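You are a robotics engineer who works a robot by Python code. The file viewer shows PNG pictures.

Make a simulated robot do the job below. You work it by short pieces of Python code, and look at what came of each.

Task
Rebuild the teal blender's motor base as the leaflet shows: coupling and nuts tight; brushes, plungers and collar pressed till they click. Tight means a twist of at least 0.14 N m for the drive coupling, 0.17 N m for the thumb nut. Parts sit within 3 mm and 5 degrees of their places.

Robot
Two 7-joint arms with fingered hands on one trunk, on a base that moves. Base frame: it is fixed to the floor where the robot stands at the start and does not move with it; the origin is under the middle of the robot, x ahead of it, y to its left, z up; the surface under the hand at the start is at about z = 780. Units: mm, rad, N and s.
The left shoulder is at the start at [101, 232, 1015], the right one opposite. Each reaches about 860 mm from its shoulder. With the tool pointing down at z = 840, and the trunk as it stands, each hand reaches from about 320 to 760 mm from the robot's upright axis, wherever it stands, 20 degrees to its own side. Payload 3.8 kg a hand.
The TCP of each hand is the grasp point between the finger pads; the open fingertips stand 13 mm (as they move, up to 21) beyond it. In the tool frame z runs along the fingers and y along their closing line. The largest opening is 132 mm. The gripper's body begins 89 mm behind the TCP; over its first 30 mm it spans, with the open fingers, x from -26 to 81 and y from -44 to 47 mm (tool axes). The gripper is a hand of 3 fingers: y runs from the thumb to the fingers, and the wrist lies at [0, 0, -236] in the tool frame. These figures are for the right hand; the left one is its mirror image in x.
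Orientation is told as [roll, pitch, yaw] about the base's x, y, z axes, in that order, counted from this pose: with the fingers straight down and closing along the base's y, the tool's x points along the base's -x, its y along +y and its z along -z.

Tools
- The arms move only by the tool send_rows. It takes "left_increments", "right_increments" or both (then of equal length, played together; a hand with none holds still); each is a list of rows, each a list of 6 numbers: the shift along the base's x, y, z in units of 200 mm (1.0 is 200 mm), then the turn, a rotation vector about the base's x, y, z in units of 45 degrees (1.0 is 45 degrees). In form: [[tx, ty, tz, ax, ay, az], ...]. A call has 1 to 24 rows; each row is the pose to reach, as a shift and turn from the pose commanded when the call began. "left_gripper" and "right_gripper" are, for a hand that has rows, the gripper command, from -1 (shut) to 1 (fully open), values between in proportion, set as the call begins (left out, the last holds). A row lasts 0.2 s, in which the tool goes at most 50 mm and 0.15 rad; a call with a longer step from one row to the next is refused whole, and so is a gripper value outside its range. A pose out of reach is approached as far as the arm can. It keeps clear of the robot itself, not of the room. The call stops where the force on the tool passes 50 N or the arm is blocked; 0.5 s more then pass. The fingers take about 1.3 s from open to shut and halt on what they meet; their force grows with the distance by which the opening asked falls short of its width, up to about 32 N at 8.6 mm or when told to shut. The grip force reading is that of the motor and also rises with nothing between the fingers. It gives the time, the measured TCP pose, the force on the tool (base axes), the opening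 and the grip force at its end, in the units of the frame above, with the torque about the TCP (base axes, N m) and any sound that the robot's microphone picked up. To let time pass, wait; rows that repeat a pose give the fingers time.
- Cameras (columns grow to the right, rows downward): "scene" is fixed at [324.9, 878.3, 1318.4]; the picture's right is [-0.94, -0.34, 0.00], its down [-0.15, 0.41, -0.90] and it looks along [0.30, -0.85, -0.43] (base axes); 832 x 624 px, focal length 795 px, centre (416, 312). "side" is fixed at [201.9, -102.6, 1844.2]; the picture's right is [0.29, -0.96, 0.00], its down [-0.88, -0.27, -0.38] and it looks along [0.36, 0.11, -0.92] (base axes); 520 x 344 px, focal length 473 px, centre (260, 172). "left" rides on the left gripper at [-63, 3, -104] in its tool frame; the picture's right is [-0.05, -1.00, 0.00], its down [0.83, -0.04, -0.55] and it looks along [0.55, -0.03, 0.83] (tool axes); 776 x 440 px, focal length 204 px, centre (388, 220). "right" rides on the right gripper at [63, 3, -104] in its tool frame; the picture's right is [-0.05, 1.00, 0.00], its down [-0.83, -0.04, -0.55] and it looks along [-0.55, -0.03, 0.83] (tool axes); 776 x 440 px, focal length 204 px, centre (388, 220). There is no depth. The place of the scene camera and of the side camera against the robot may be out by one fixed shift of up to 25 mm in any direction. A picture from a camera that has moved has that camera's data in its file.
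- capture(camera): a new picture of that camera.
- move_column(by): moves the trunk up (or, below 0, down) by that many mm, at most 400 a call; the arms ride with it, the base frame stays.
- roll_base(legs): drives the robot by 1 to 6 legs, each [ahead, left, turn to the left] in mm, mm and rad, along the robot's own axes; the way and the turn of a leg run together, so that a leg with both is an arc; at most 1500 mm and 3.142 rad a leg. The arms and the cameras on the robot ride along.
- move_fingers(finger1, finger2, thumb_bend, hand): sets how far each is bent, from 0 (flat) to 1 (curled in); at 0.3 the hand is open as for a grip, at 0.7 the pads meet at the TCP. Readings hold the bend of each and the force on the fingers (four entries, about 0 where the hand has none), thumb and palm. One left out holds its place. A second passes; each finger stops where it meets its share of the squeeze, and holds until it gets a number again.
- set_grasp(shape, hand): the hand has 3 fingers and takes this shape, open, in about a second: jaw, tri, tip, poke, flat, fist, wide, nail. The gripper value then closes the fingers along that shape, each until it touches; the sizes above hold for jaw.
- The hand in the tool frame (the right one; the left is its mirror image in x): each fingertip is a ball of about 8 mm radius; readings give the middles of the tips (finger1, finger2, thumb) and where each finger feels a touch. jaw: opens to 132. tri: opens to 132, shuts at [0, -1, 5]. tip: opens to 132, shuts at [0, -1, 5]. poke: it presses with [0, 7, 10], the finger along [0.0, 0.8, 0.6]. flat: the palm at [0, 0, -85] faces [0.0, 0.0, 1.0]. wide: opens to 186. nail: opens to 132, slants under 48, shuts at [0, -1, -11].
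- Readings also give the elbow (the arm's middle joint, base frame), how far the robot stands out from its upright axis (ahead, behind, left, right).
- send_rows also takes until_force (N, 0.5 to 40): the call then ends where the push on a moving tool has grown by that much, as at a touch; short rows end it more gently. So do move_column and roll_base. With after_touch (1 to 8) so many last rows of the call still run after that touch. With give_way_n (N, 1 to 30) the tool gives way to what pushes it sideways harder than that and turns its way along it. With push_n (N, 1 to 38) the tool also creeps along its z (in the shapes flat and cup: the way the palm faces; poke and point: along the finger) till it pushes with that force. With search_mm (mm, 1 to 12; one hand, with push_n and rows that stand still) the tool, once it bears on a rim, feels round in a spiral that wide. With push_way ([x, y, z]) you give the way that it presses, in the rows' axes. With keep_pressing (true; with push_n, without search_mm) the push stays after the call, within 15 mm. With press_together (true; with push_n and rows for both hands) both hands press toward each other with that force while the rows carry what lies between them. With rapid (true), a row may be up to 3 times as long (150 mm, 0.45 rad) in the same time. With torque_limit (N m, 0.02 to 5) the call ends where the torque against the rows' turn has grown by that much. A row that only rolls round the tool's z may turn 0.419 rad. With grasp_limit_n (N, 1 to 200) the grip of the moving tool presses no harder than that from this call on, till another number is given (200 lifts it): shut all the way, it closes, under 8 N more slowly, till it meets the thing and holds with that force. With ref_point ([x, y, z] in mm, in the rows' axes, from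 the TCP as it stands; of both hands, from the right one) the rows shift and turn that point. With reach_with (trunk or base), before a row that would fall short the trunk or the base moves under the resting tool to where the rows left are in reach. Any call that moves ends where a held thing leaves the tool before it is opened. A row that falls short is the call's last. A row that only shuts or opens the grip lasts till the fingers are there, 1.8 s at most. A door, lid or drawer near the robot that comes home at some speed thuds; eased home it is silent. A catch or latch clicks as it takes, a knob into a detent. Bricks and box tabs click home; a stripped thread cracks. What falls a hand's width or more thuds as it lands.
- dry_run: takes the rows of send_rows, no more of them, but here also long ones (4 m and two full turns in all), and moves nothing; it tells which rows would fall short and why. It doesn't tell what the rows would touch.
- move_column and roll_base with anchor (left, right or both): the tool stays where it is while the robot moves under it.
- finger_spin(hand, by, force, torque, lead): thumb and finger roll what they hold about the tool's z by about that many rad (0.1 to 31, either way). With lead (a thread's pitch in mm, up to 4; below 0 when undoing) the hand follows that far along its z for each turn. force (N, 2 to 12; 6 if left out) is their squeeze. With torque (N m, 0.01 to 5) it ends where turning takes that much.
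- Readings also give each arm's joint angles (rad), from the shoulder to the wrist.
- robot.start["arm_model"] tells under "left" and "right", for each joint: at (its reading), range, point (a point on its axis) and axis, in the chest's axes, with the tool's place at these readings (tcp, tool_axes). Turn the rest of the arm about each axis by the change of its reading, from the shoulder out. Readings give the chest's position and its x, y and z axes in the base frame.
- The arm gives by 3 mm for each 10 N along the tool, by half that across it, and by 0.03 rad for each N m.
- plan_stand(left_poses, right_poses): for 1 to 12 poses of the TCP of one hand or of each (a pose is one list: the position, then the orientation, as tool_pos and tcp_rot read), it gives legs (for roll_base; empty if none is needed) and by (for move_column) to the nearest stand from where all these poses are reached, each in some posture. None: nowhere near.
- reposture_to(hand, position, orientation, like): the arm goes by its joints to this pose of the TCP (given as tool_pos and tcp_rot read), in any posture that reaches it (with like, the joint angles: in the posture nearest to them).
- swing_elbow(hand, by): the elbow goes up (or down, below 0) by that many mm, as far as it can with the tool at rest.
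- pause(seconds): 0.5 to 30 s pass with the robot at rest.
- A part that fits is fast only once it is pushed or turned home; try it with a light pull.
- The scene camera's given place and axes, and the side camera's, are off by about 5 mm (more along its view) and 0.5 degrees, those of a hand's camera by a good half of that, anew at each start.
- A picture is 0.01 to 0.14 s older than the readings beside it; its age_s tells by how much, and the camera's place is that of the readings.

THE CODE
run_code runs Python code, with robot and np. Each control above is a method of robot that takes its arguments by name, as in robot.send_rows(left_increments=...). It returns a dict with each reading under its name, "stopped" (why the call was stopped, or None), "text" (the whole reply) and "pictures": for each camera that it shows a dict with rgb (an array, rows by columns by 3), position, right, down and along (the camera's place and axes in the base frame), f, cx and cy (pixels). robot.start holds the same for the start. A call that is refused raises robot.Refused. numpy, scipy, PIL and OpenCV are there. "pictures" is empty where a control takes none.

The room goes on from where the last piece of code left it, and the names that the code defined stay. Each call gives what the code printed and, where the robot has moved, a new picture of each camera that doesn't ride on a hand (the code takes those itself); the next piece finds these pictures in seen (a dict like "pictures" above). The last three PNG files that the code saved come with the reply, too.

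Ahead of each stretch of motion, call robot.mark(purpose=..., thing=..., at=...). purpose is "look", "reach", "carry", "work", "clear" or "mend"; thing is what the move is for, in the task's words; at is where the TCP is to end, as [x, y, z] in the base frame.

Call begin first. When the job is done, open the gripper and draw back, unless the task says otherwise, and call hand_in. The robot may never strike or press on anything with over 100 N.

Request:
begin()

```text
The code runs in /workdir/runs/start0.
time_s: 0.0
left_tool_pos: [439.0, 197.1, 1069.8]
left_tcp_rot: [-0.004, 0.0, 0.002]
left_wrist_force: [-0.1, -0.3, 0.3]
left_moment: [-0.03, -0.02, 0.02]
left_finger_gap: 131.9
left_grip_force: 0.1
left_shape: jaw
left_bend: [0.3, 0.3, 0.3]
left_finger forces: [0.0, 0.1, 0.0, 0.0, 0.0, 0.1]
left_fingertips: [[-11.9, 74.6, 5.5], [12.0, 73.8, 5.5], [-0.9, -74.5, 4.5]]
left_joint angles: [2.573, 1.307, -1.206, 1.731, -0.993, 2.011, -0.412]
left_elbow: [312.4, 427.3, 1166.5]
right_tool_pos: [343.7, -139.4, 990.6]
right_tcp_rot: [0.001, -0.002, 0.0]
right_wrist_force: [-0.5, 0.0, -0.5]
right_moment: [-0.02, 0.01, -0.01]
right_finger_gap: 131.7
right_grip_force: 0.0
right_shape: jaw
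right_bend: [0.3, 0.3, 0.3]
right_finger forces: [0.0, 0.1, 0.0, 0.1, 0.0, 0.1]
right_fingertips: [[12.1, 73.5, 4.8], [-11.7, 74.3, 4.7], [0.3, -74.9, 3.7]]
right_joint angles: [2.159, 1.119, -0.681, 2.182, 2.182, -2.011, 0.182]
right_elbow: [368.7, -401.8, 1083.2]
trunk travel left (down, up): [-300.0, 182.0]
robot x, y, heading: [-0.7, 3.0, 0.005]
stands out: [525.0, 289.0, 498.0, 477.0]
chest position: [55.3, -0.8, 1002.0]
chest axes: [[0.8433, 0.0, -0.5375], [0.0, 1.0, 0.0], [0.5375, 0.0, 0.8433]]
at 0 s; pictures: scene, side
```

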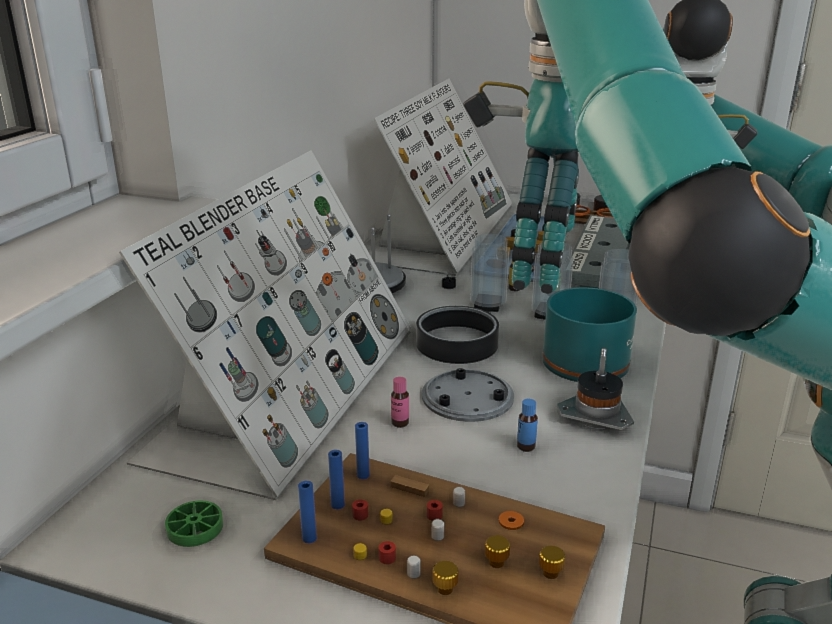

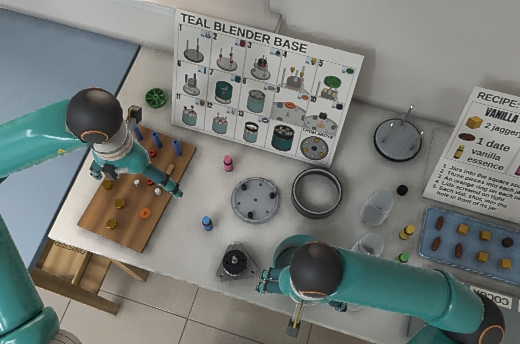

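```python
from PIL import Image
import os, json
print(os.getcwd())
print(robot.start.keys())
P={}
for c in ['scene','side','left','right']:
    r=robot.capture(camera=c)
    p=r['pictures'][c]; P[c]=p
    print(c,{k:v for k,v in p.items() if k!='rgb'},p['rgb'].shape)
    Image.fromarray(p['rgb']).save(f'{c}0.png')
im=Image.fromarray(P['scene']['rgb']).crop((110,140,420,510)).resize((1240,1480),Image.LANCZOS); im.save('a.png')
Image.fromarray(P['left']['rgb']).resize((1552,880),Image.LANCZOS).save('b.png')
Image.fromarray(P['right']['rgb']).resize((1552,880),Image.LANCZOS).save('c.png')
print(robot.start['arm_model'])
```

```text
/workdir/runs/start0
dict_keys(['stopped', 'text', 'time_s', 'left_tool_pos', 'left_tcp_rot', 'left_wrist_force', 'left_moment', 'left_finger_gap', 'left_grip_force', 'left_shape', 'left_bend', 'left_finger forces', 'left_fingertips', 'left_joint angles', 'left_elbow', 'right_tool_pos', 'right_tcp_rot', 'right_wrist_force', 'right_moment', 'right_finger_gap', 'right_grip_force', 'right_shape', 'right_bend', 'right_finger forces', 'right_fingertips', 'right_joint angles', 'right_elbow', 'trunk travel left (down, up)', 'robot x, y, heading', 'stands out', 'chest position', 'chest axes', 'pictures', 'arm_model'])
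scene {'position': array([ 324.9,  878.3, 1318.4]), 'right': array([-0.9419, -0.336 ,  0.    ]), 'down': array([-0.146 ,  0.4092, -0.9007]), 'along': array([ 0.3026, -0.8483, -0.4345]), 'f': 795.3, 'cx': 416.0, 'cy': 312.0, 'age_s': 0.038} (624, 832, 3)
side {'position': array([ 201.9, -102.6, 1844.2]), 'right': array([ 0.2921, -0.9564,  0.    ]), 'down': array([-0.8842, -0.2701, -0.3812]), 'along': array([ 0.3645,  0.1114, -0.9245]), 'f': 472.6, 'cx': 260.0, 'cy': 172.0, 'age_s': 0.022} (344, 520, 3)
left {'position': array([ 499.9,  201.2, 1174.9]), 'right': array([ 5.370e-02, -9.986e-01,  3.000e-04]), 'down': array([-0.8305, -0.0445,  0.5553]), 'along': array([-0.5545, -0.03  , -0.8316]), 'f': 203.6, 'cx': 388.0, 'cy': 220.0, 'age_s': 0.037} (440, 776, 3)
right {'position': array([ 280.7, -136.4, 1095.5]), 'right': array([ 4.930e-02,  9.988e-01, -2.000e-04]), 'down': array([ 0.8297, -0.0408,  0.5566]), 'along': array([ 0.556 , -0.0276, -0.8307]), 'f': 203.6, 'cx': 388.0, 'cy': 220.0, 'age_s': 0.03} (440, 776, 3)
{'left': {'at': [2.57314, 1.30812, -1.2062, 1.73206, -0.99379, 2.00992, -0.41137], 'range': [[-1.15192, 2.96706], [-0.40143, 2.56563], [-2.56563, 2.56563], [0.03491, 2.51327], [-2.86234, 2.86234], [-2.00713, 2.00713], [-3.00197, 3.00197]], 'point': [[20.0, 173.9, 0.0], [31.0, 231.8, 35.9], [58.8, 297.1, 101.6], [127.3, 427.9, 274.9], [143.6, 365.2, 350.7], [159.2, 197.5, 462.9], [188.8, 197.5, 416.5]], 'axis': [[0.0, -0.9553, -0.2955], [-0.8428, -0.1591, 0.5142], [-0.2872, -0.6752, -0.6795], [0.9497, -0.1082, -0.2939], [-0.0771, 0.8287, -0.5544], [0.7725, 0.4012, 0.4922], [-0.5377, 0.001, 0.8431]], 'slides': [False, False, False, False, False, False, False], 'tcp': [286.3, 197.3, 263.6], 'tool_axes': [[-0.8431, -0.0014, -0.5377], [-0.0007, 1.0, -0.0016], [0.5377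, -0.001, -0.8431]]}, 'right': {'at': [2.15984, 1.11823, -0.67981, 2.18131, 2.18131, -2.0101, 0.18204], 'range': [[-1.15192, 2.96706], [-0.40143, 2.56563], [-2.56563, 2.56563], [0.03491, 2.51327], [-2.86234, 2.86234], [-2.00713, 2.00713], [-3.00197, 3.00197]], 'point': [[20.0, -173.9, 0.0], [37.0, -233.5, 30.3], [91.9, -290.1, 86.3], [218.7, -402.2, 238.5], [196.6, -320.1, 290.7], [122.3, -140.0, 345.4], [152.0, -140.0, 299.0]], 'axis': [[0.0, -0.9553, 0.2955], [0.5556, -0.2457, -0.7943], [0.5683, -0.5852, 0.5785], [-0.8213, -0.4465, 0.3552], [-0.3671, 0.8901, 0.27], [0.8286, 0.1811, 0.5297], [0.5386, 0.0, -0.8426]], 'slides': [False, False, False, False, False, False, False], 'tcp': [249.6, -140.0, 146.2], 'tool_axes': [[-0.8426, -0.0001, -0.5386], [-0.0001, 1.0, 0.0], [0.5386, 0.0, -0.8426]]}}
at 0 s; pictures: a.png, b.png, c.png
```

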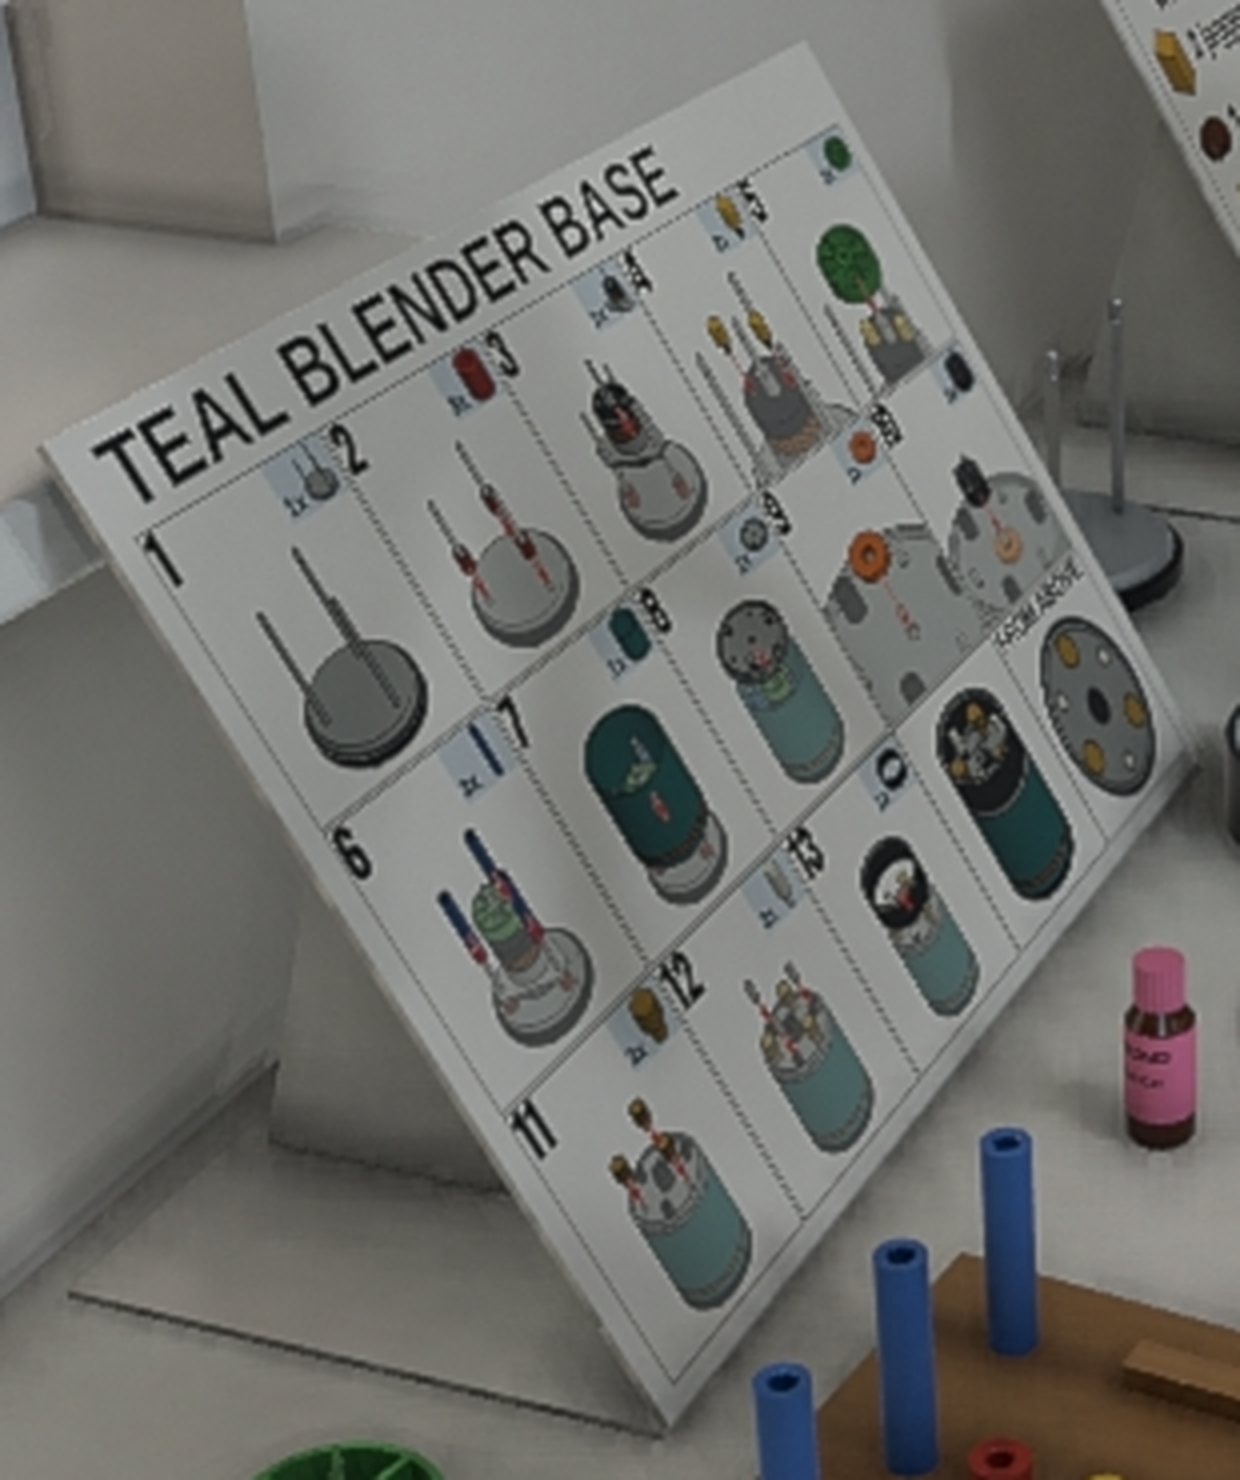

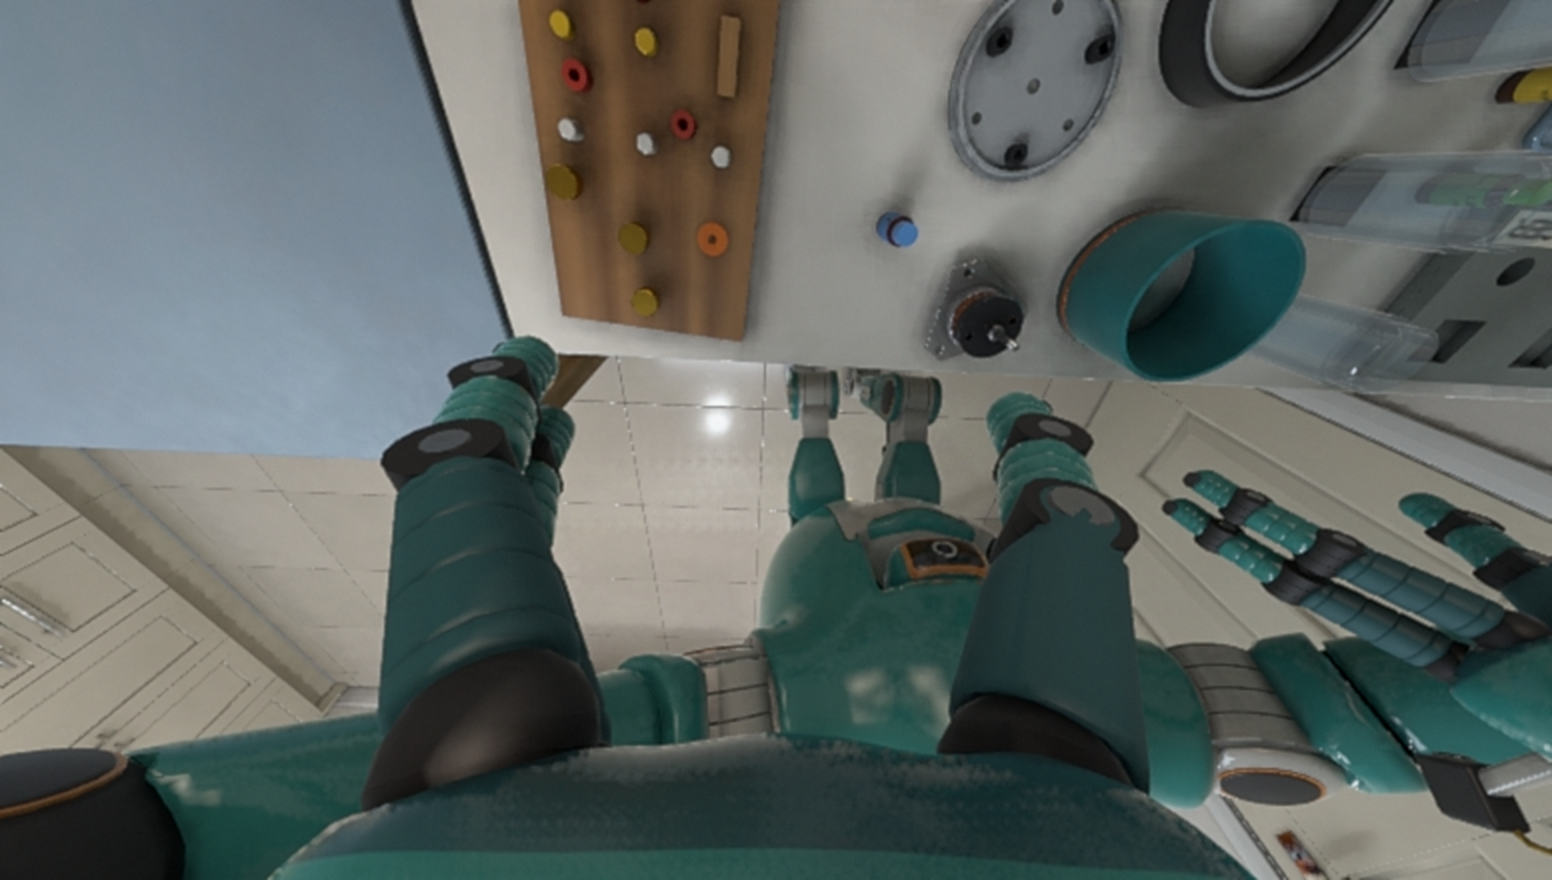

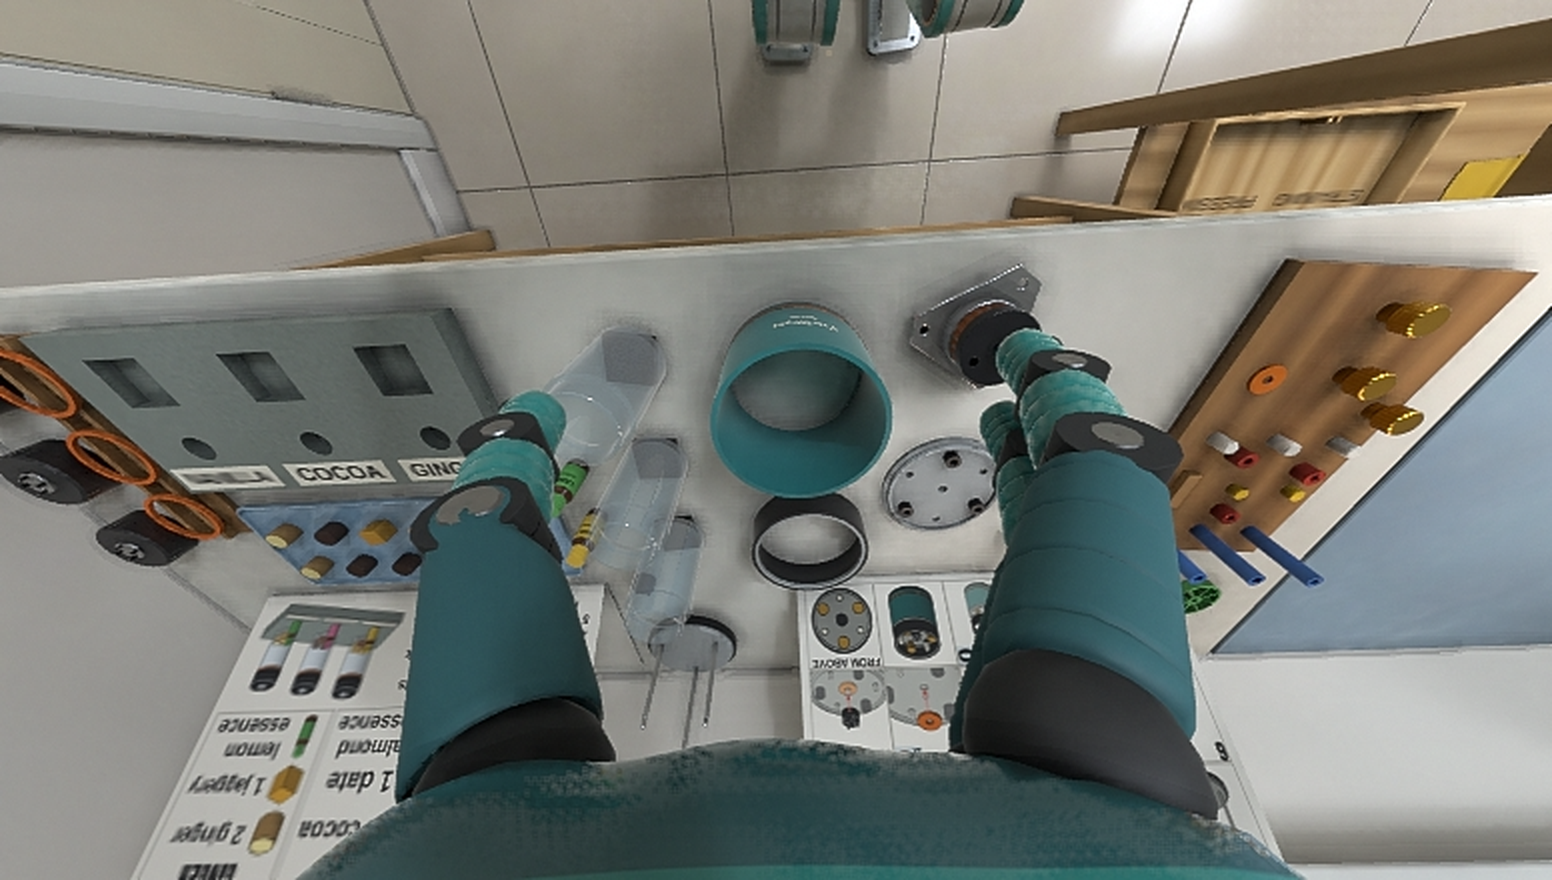

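```python
import cv2
def up(img,box,s,name):
    im=Image.fromarray(img).crop(box); im=im.resize((int(im.width*s),int(im.height*s)),Image.BICUBIC); im.save(name)
S=P['scene']['rgb']
src=np.float32([[120.5,251],[311.5,150.5],[410,331],[276.5,496]])
dst=np.float32([[0,0],[1700,0],[1700,1250],[0,1250]])
H=cv2.getPerspectiveTransform(src,dst)
w=cv2.warpPerspective(S,H,(1700,1250),flags=cv2.INTER_CUBIC)
w=np.clip(w.astype(float)*1.5,0,255).astype(np.uint8)
Image.fromarray(w).save('a.png')
up(P['side']['rgb'],(160,0,380,180),7,'b.png')
up(S,(150,270,660,624),3,'c.png')
```

```text
at 0 s; pictures: a.png, b.png, c.png
```

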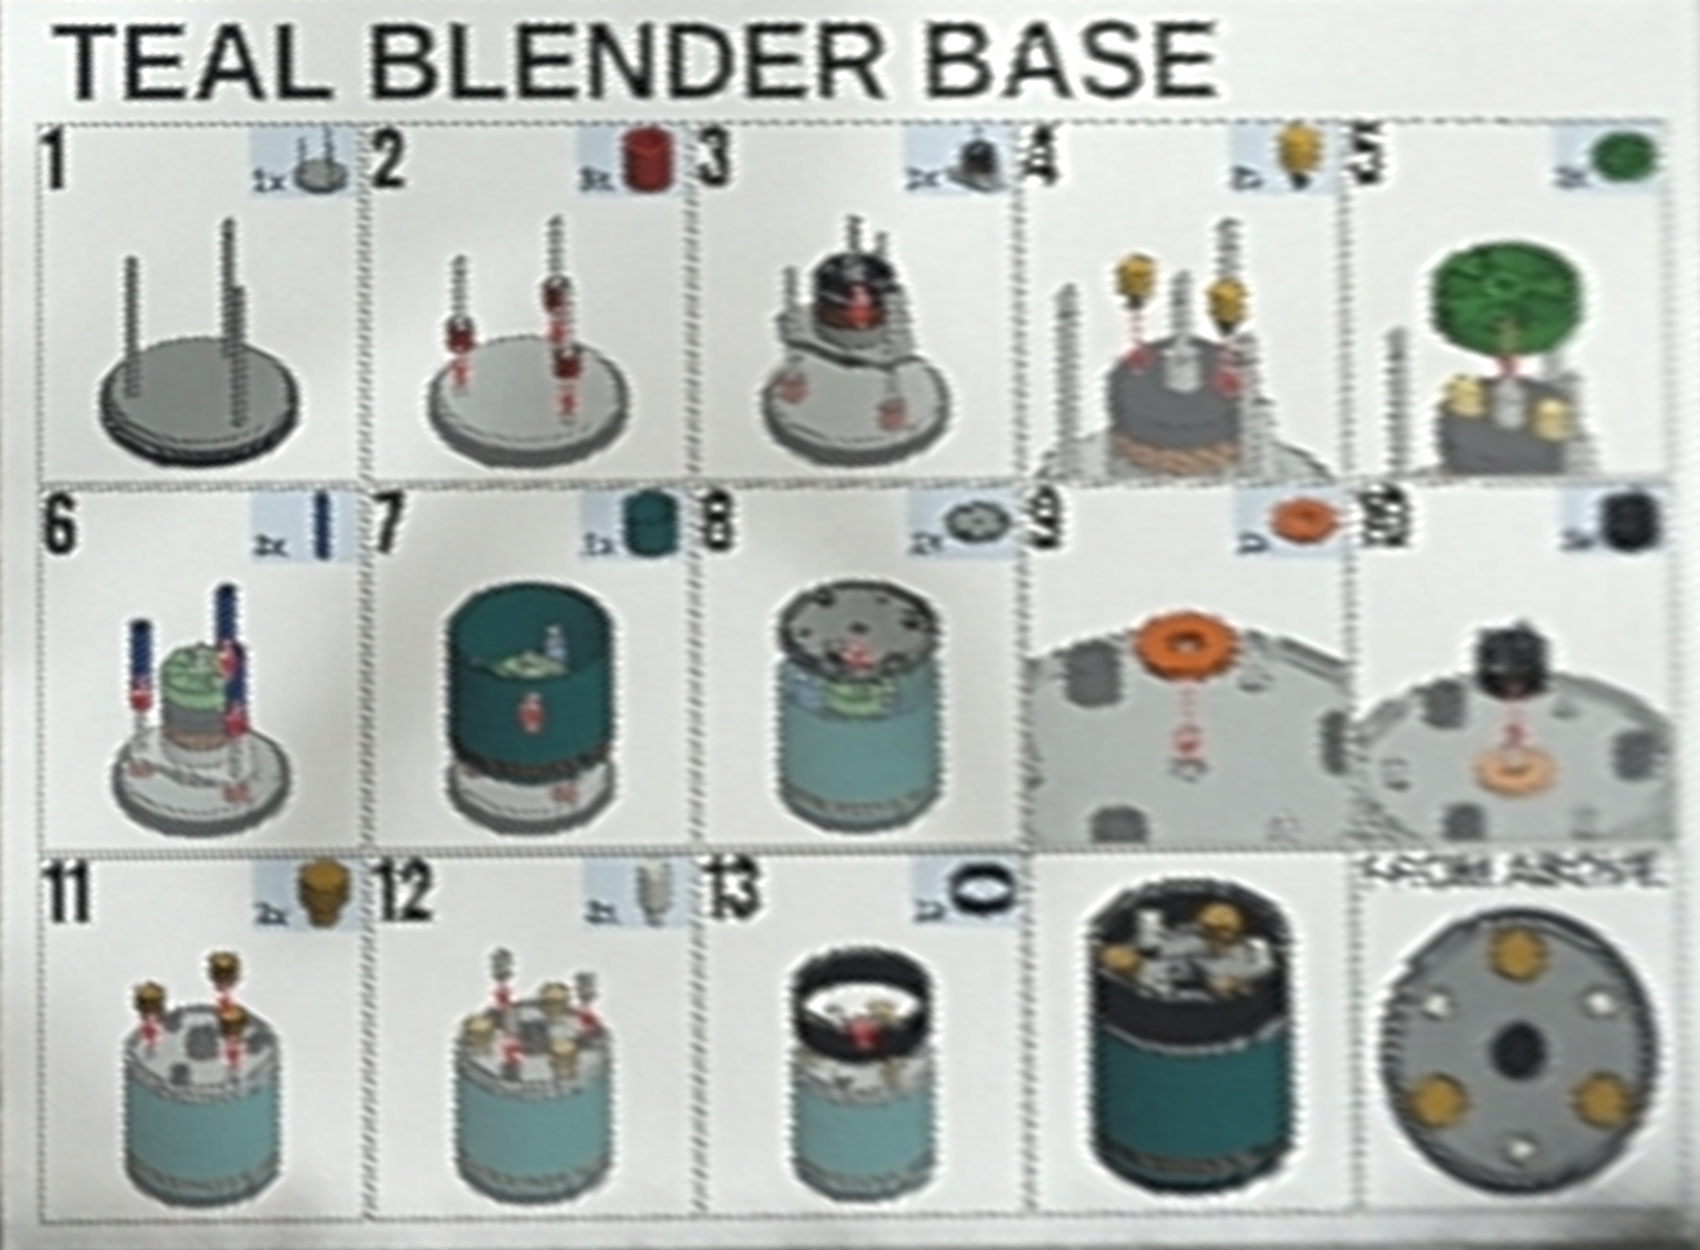

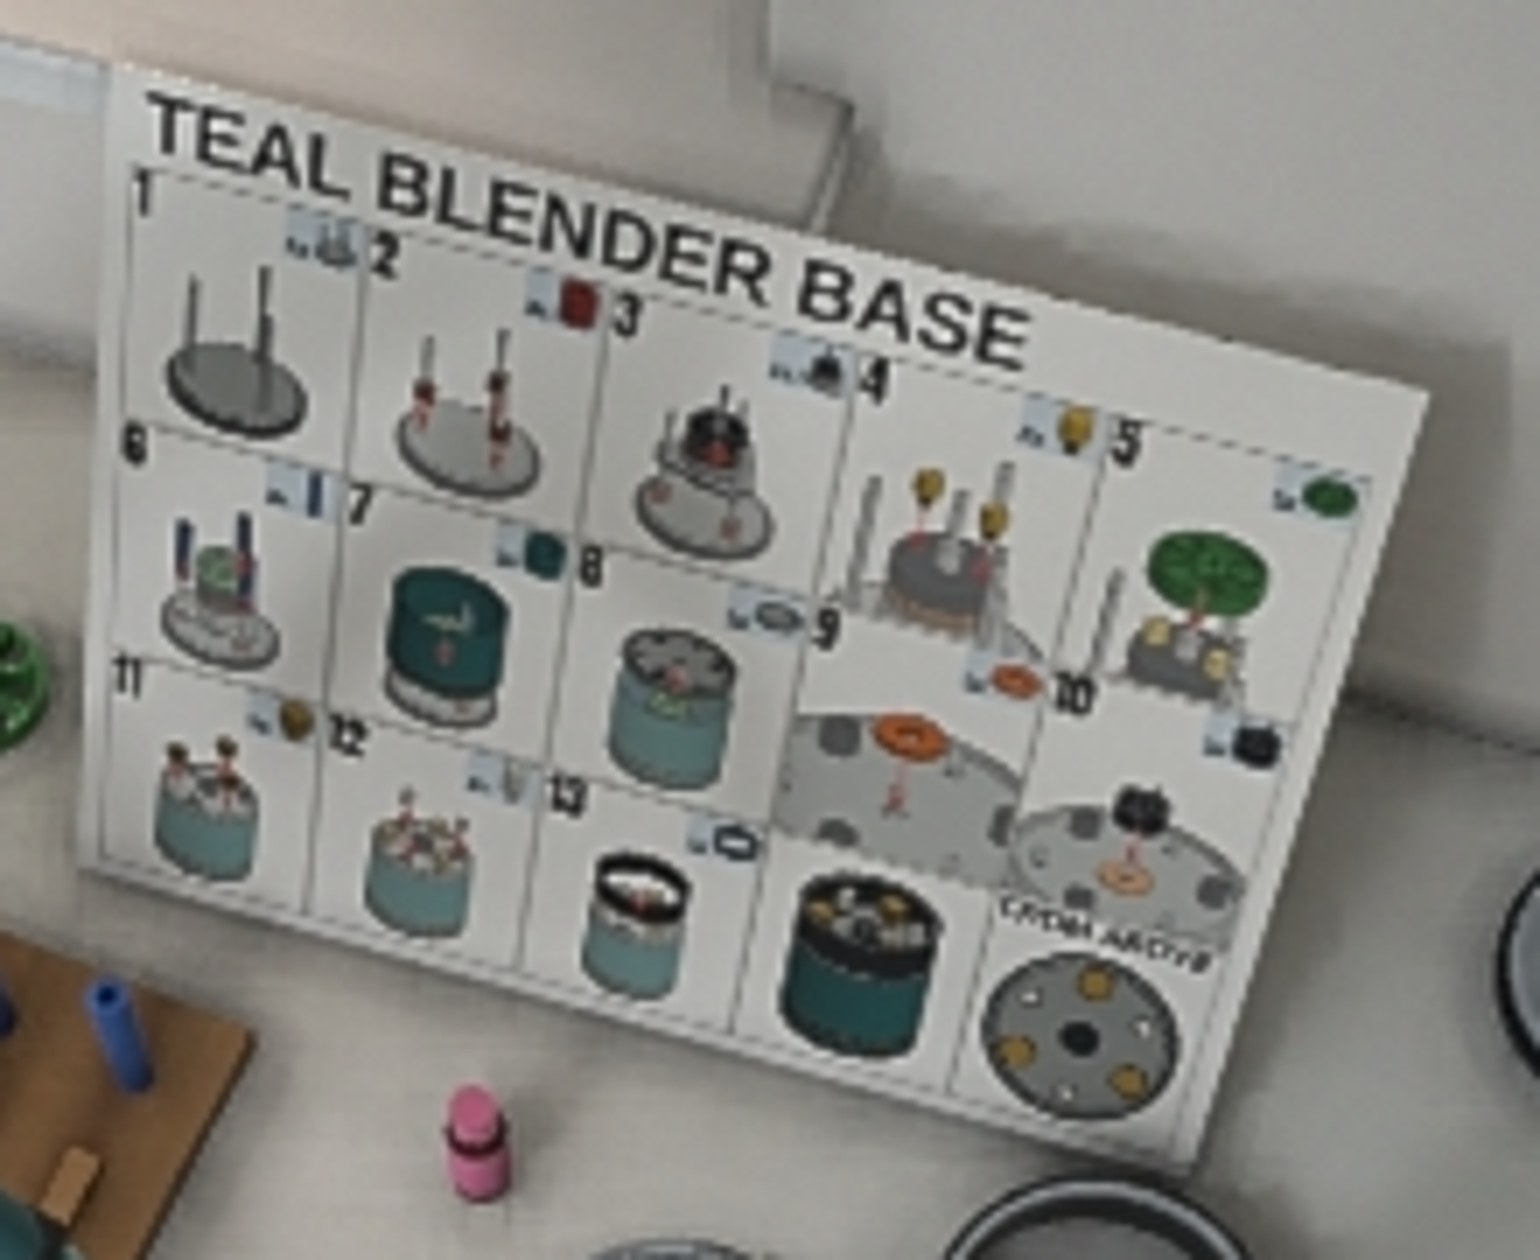

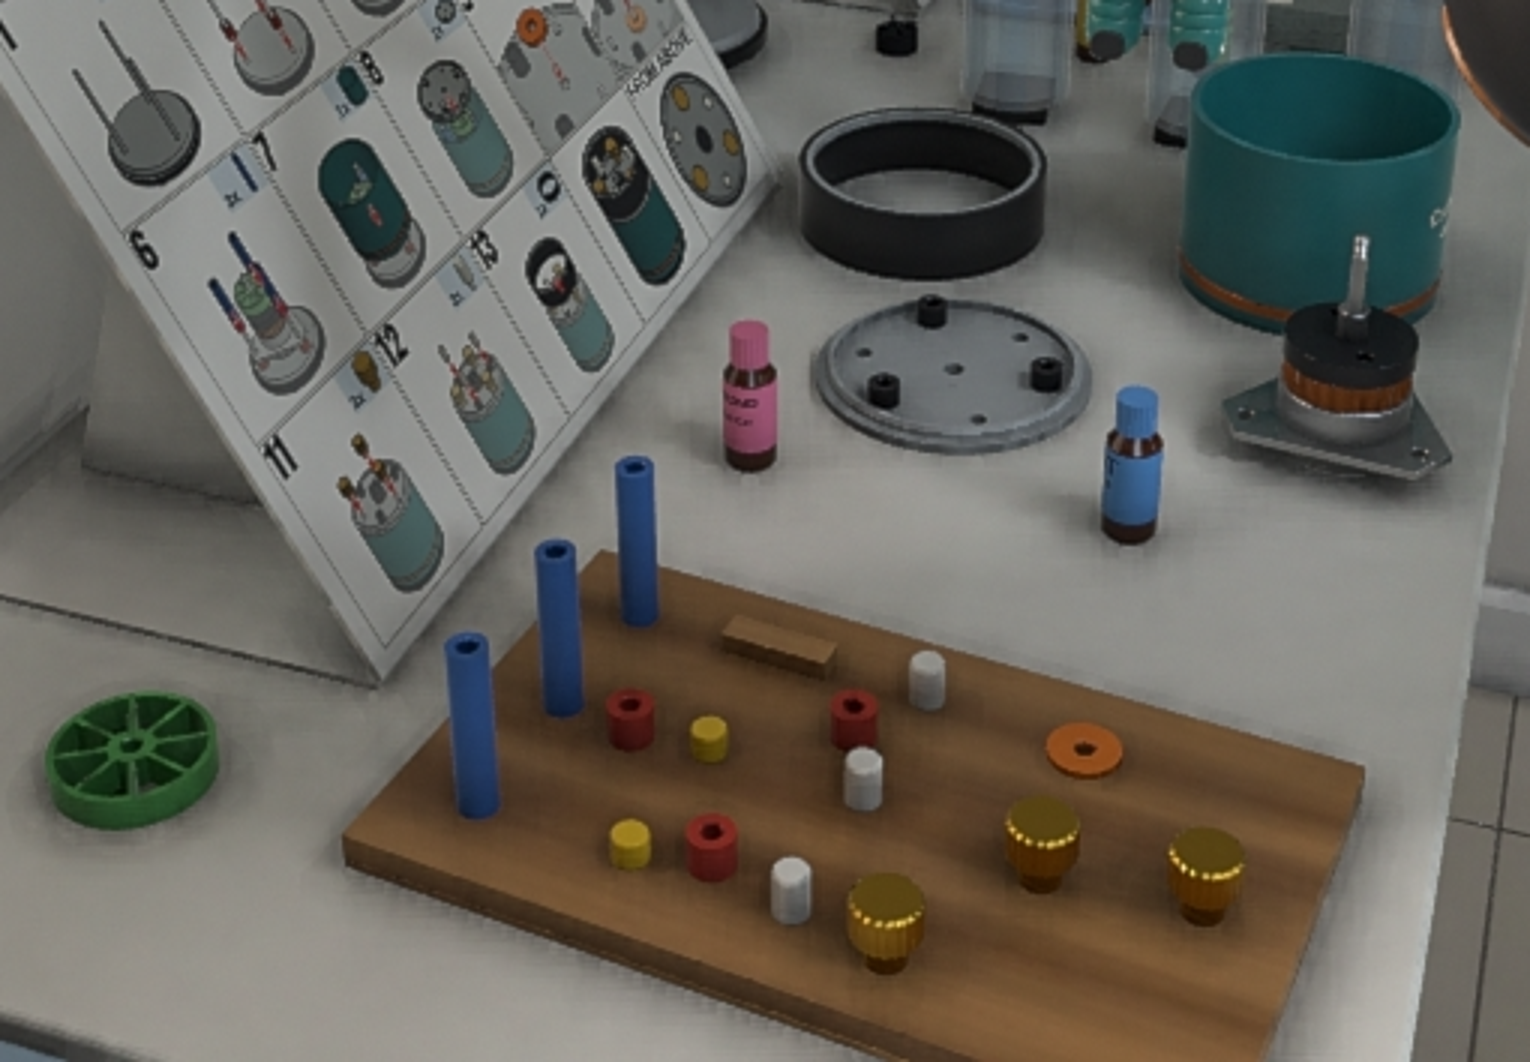

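```python
import time; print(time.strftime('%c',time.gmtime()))
def ray(p,u,v):
    d=np.array(p['along'])+np.array(p['right'])*(u-p['cx'])/p['f']+np.array(p['down'])*(v-p['cy'])/p['f']
    return np.array(p['position'],float),d/np.linalg.norm(d)
def onz(p,u,v,z):
    o,d=ray(p,u,v); return o+d*(z-o[2])/d[2]
def proj(p,X):
    X=np.asarray(X,float)-p['position']
    z=X@p['along']; return np.stack([p['cx']+p['f']*(X@p['right'])/z,p['cy']+p['f']*(X@p['down'])/z],-1)
def tri(obs):
    A=np.zeros((3,3));b=np.zeros(3)
    for p,u,v in obs:
        o,d=ray(p,u,v);M=np.eye(3)-np.outer(d,d);A+=M;b+=M@o
    X=np.linalg.solve(A,b)
    return X,[np.round(proj(p,X)-[u,v],1) for p,u,v in obs]
def ortho(p,z,x0,x1,y0,y1,s,grid=50):
    # top view: up = +x, left = +y
    xs=np.arange(x1,x0,-1/s); ys=np.arange(y1,y0,-1/s)
    Y,X=np.meshgrid(ys,xs)
    uv=proj(p,np.stack([X,Y,np.full_like(X,z)],-1))-0.5
    im=cv2.remap(p['rgb'],uv[...,0].astype(np.float32),uv[...,1].astype(np.float32),cv2.INTER_CUBIC)
    im=np.ascontiguousarray(im)
    if grid:
        for x in np.arange(np.ceil(x0/grid)*grid,x1,grid):
            r=int((x1-x)*s); im[r,::4]=(255,0,0); cv2.putText(im,str(int(x)),(0,r),0,0.45,(255,255,0),1)
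        for y in np.arange(np.ceil(y0/grid)*grid,y1,grid):
            c=int((y1-y)*s); im[::4,min(c,im.shape[1]-1)]=(255,0,0); cv2.putText(im,str(int(y)),(c,12),0,0.45,(255,255,0),1)
    return im
Image.fromarray(ortho(P['side'],780,250,900,-500,500,1.7)).save('a.png')
Image.fromarray(ortho(P['scene'],780,250,900,-500,500,1.7)).save('b.png')
Image.fromarray(ortho(P['right'],780,250,900,-500,500,1.7)).save('c.png')
```

```text
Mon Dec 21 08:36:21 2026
Traceback (most recent call last):
  File "code3", line 30, in <module>
    Image.fromarray(ortho(P['side'],780,250,900,-500,500,1.7)).save('a.png')
                    ~~~~~^^^^^^^^^^^^^^^^^^^^^^^^^^^^^^^^^^^^
  File "code3", line 26, in ortho
    r=int((x1-x)*s); im[r,::4]=(255,0,0); cv2.putText(im,str(int(x)),(0,r),0,0.45,(255,255,0),1)
                     ~~^^^^^^^
IndexError: index 1105 is out of bounds for axis 0 with size 1105
at 0 s; pictures: none, as the robot has not moved
```

```python
def ortho(p,z,x0,x1,y0,y1,s,grid=50):
    xs=np.arange(x1,x0,-1/s); ys=np.arange(y1,y0,-1/s)
    Y,X=np.meshgrid(ys,xs)
    uv=proj(p,np.stack([X,Y,np.full_like(X,z)],-1))-0.5
    im=cv2.remap(p['rgb'],uv[...,0].astype(np.float32),uv[...,1].astype(np.float32),cv2.INTER_CUBIC)
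    im=np.ascontiguousarray(im)
    if grid:
        for x in np.arange(np.ceil(x0/grid)*grid,x1,grid):
            r=min(int((x1-x)*s),im.shape[0]-1); im[r,::4]=(255,0,0); cv2.putText(im,str(int(x)),(0,r),0,0.45,(255,255,0),1)
        for y in np.arange(np.ceil(y0/grid)*grid,y1,grid):
            c=int((y1-y)*s); im[::4,min(c,im.shape[1]-1)]=(255,0,0); cv2.putText(im,str(int(y)),(c,12),0,0.45,(255,255,0),1)
    return im
Image.fromarray(ortho(P['side'],780,250,900,-500,500,1.7)).save('a.png')
Image.fromarray(ortho(P['scene'],780,250,900,-500,500,1.7)).save('b.png')
Image.fromarray(ortho(P['right'],780,250,900,-500,500,1.7)).save('c.png')
```

```text
at 0 s; pictures: a.png, b.png, c.png
```

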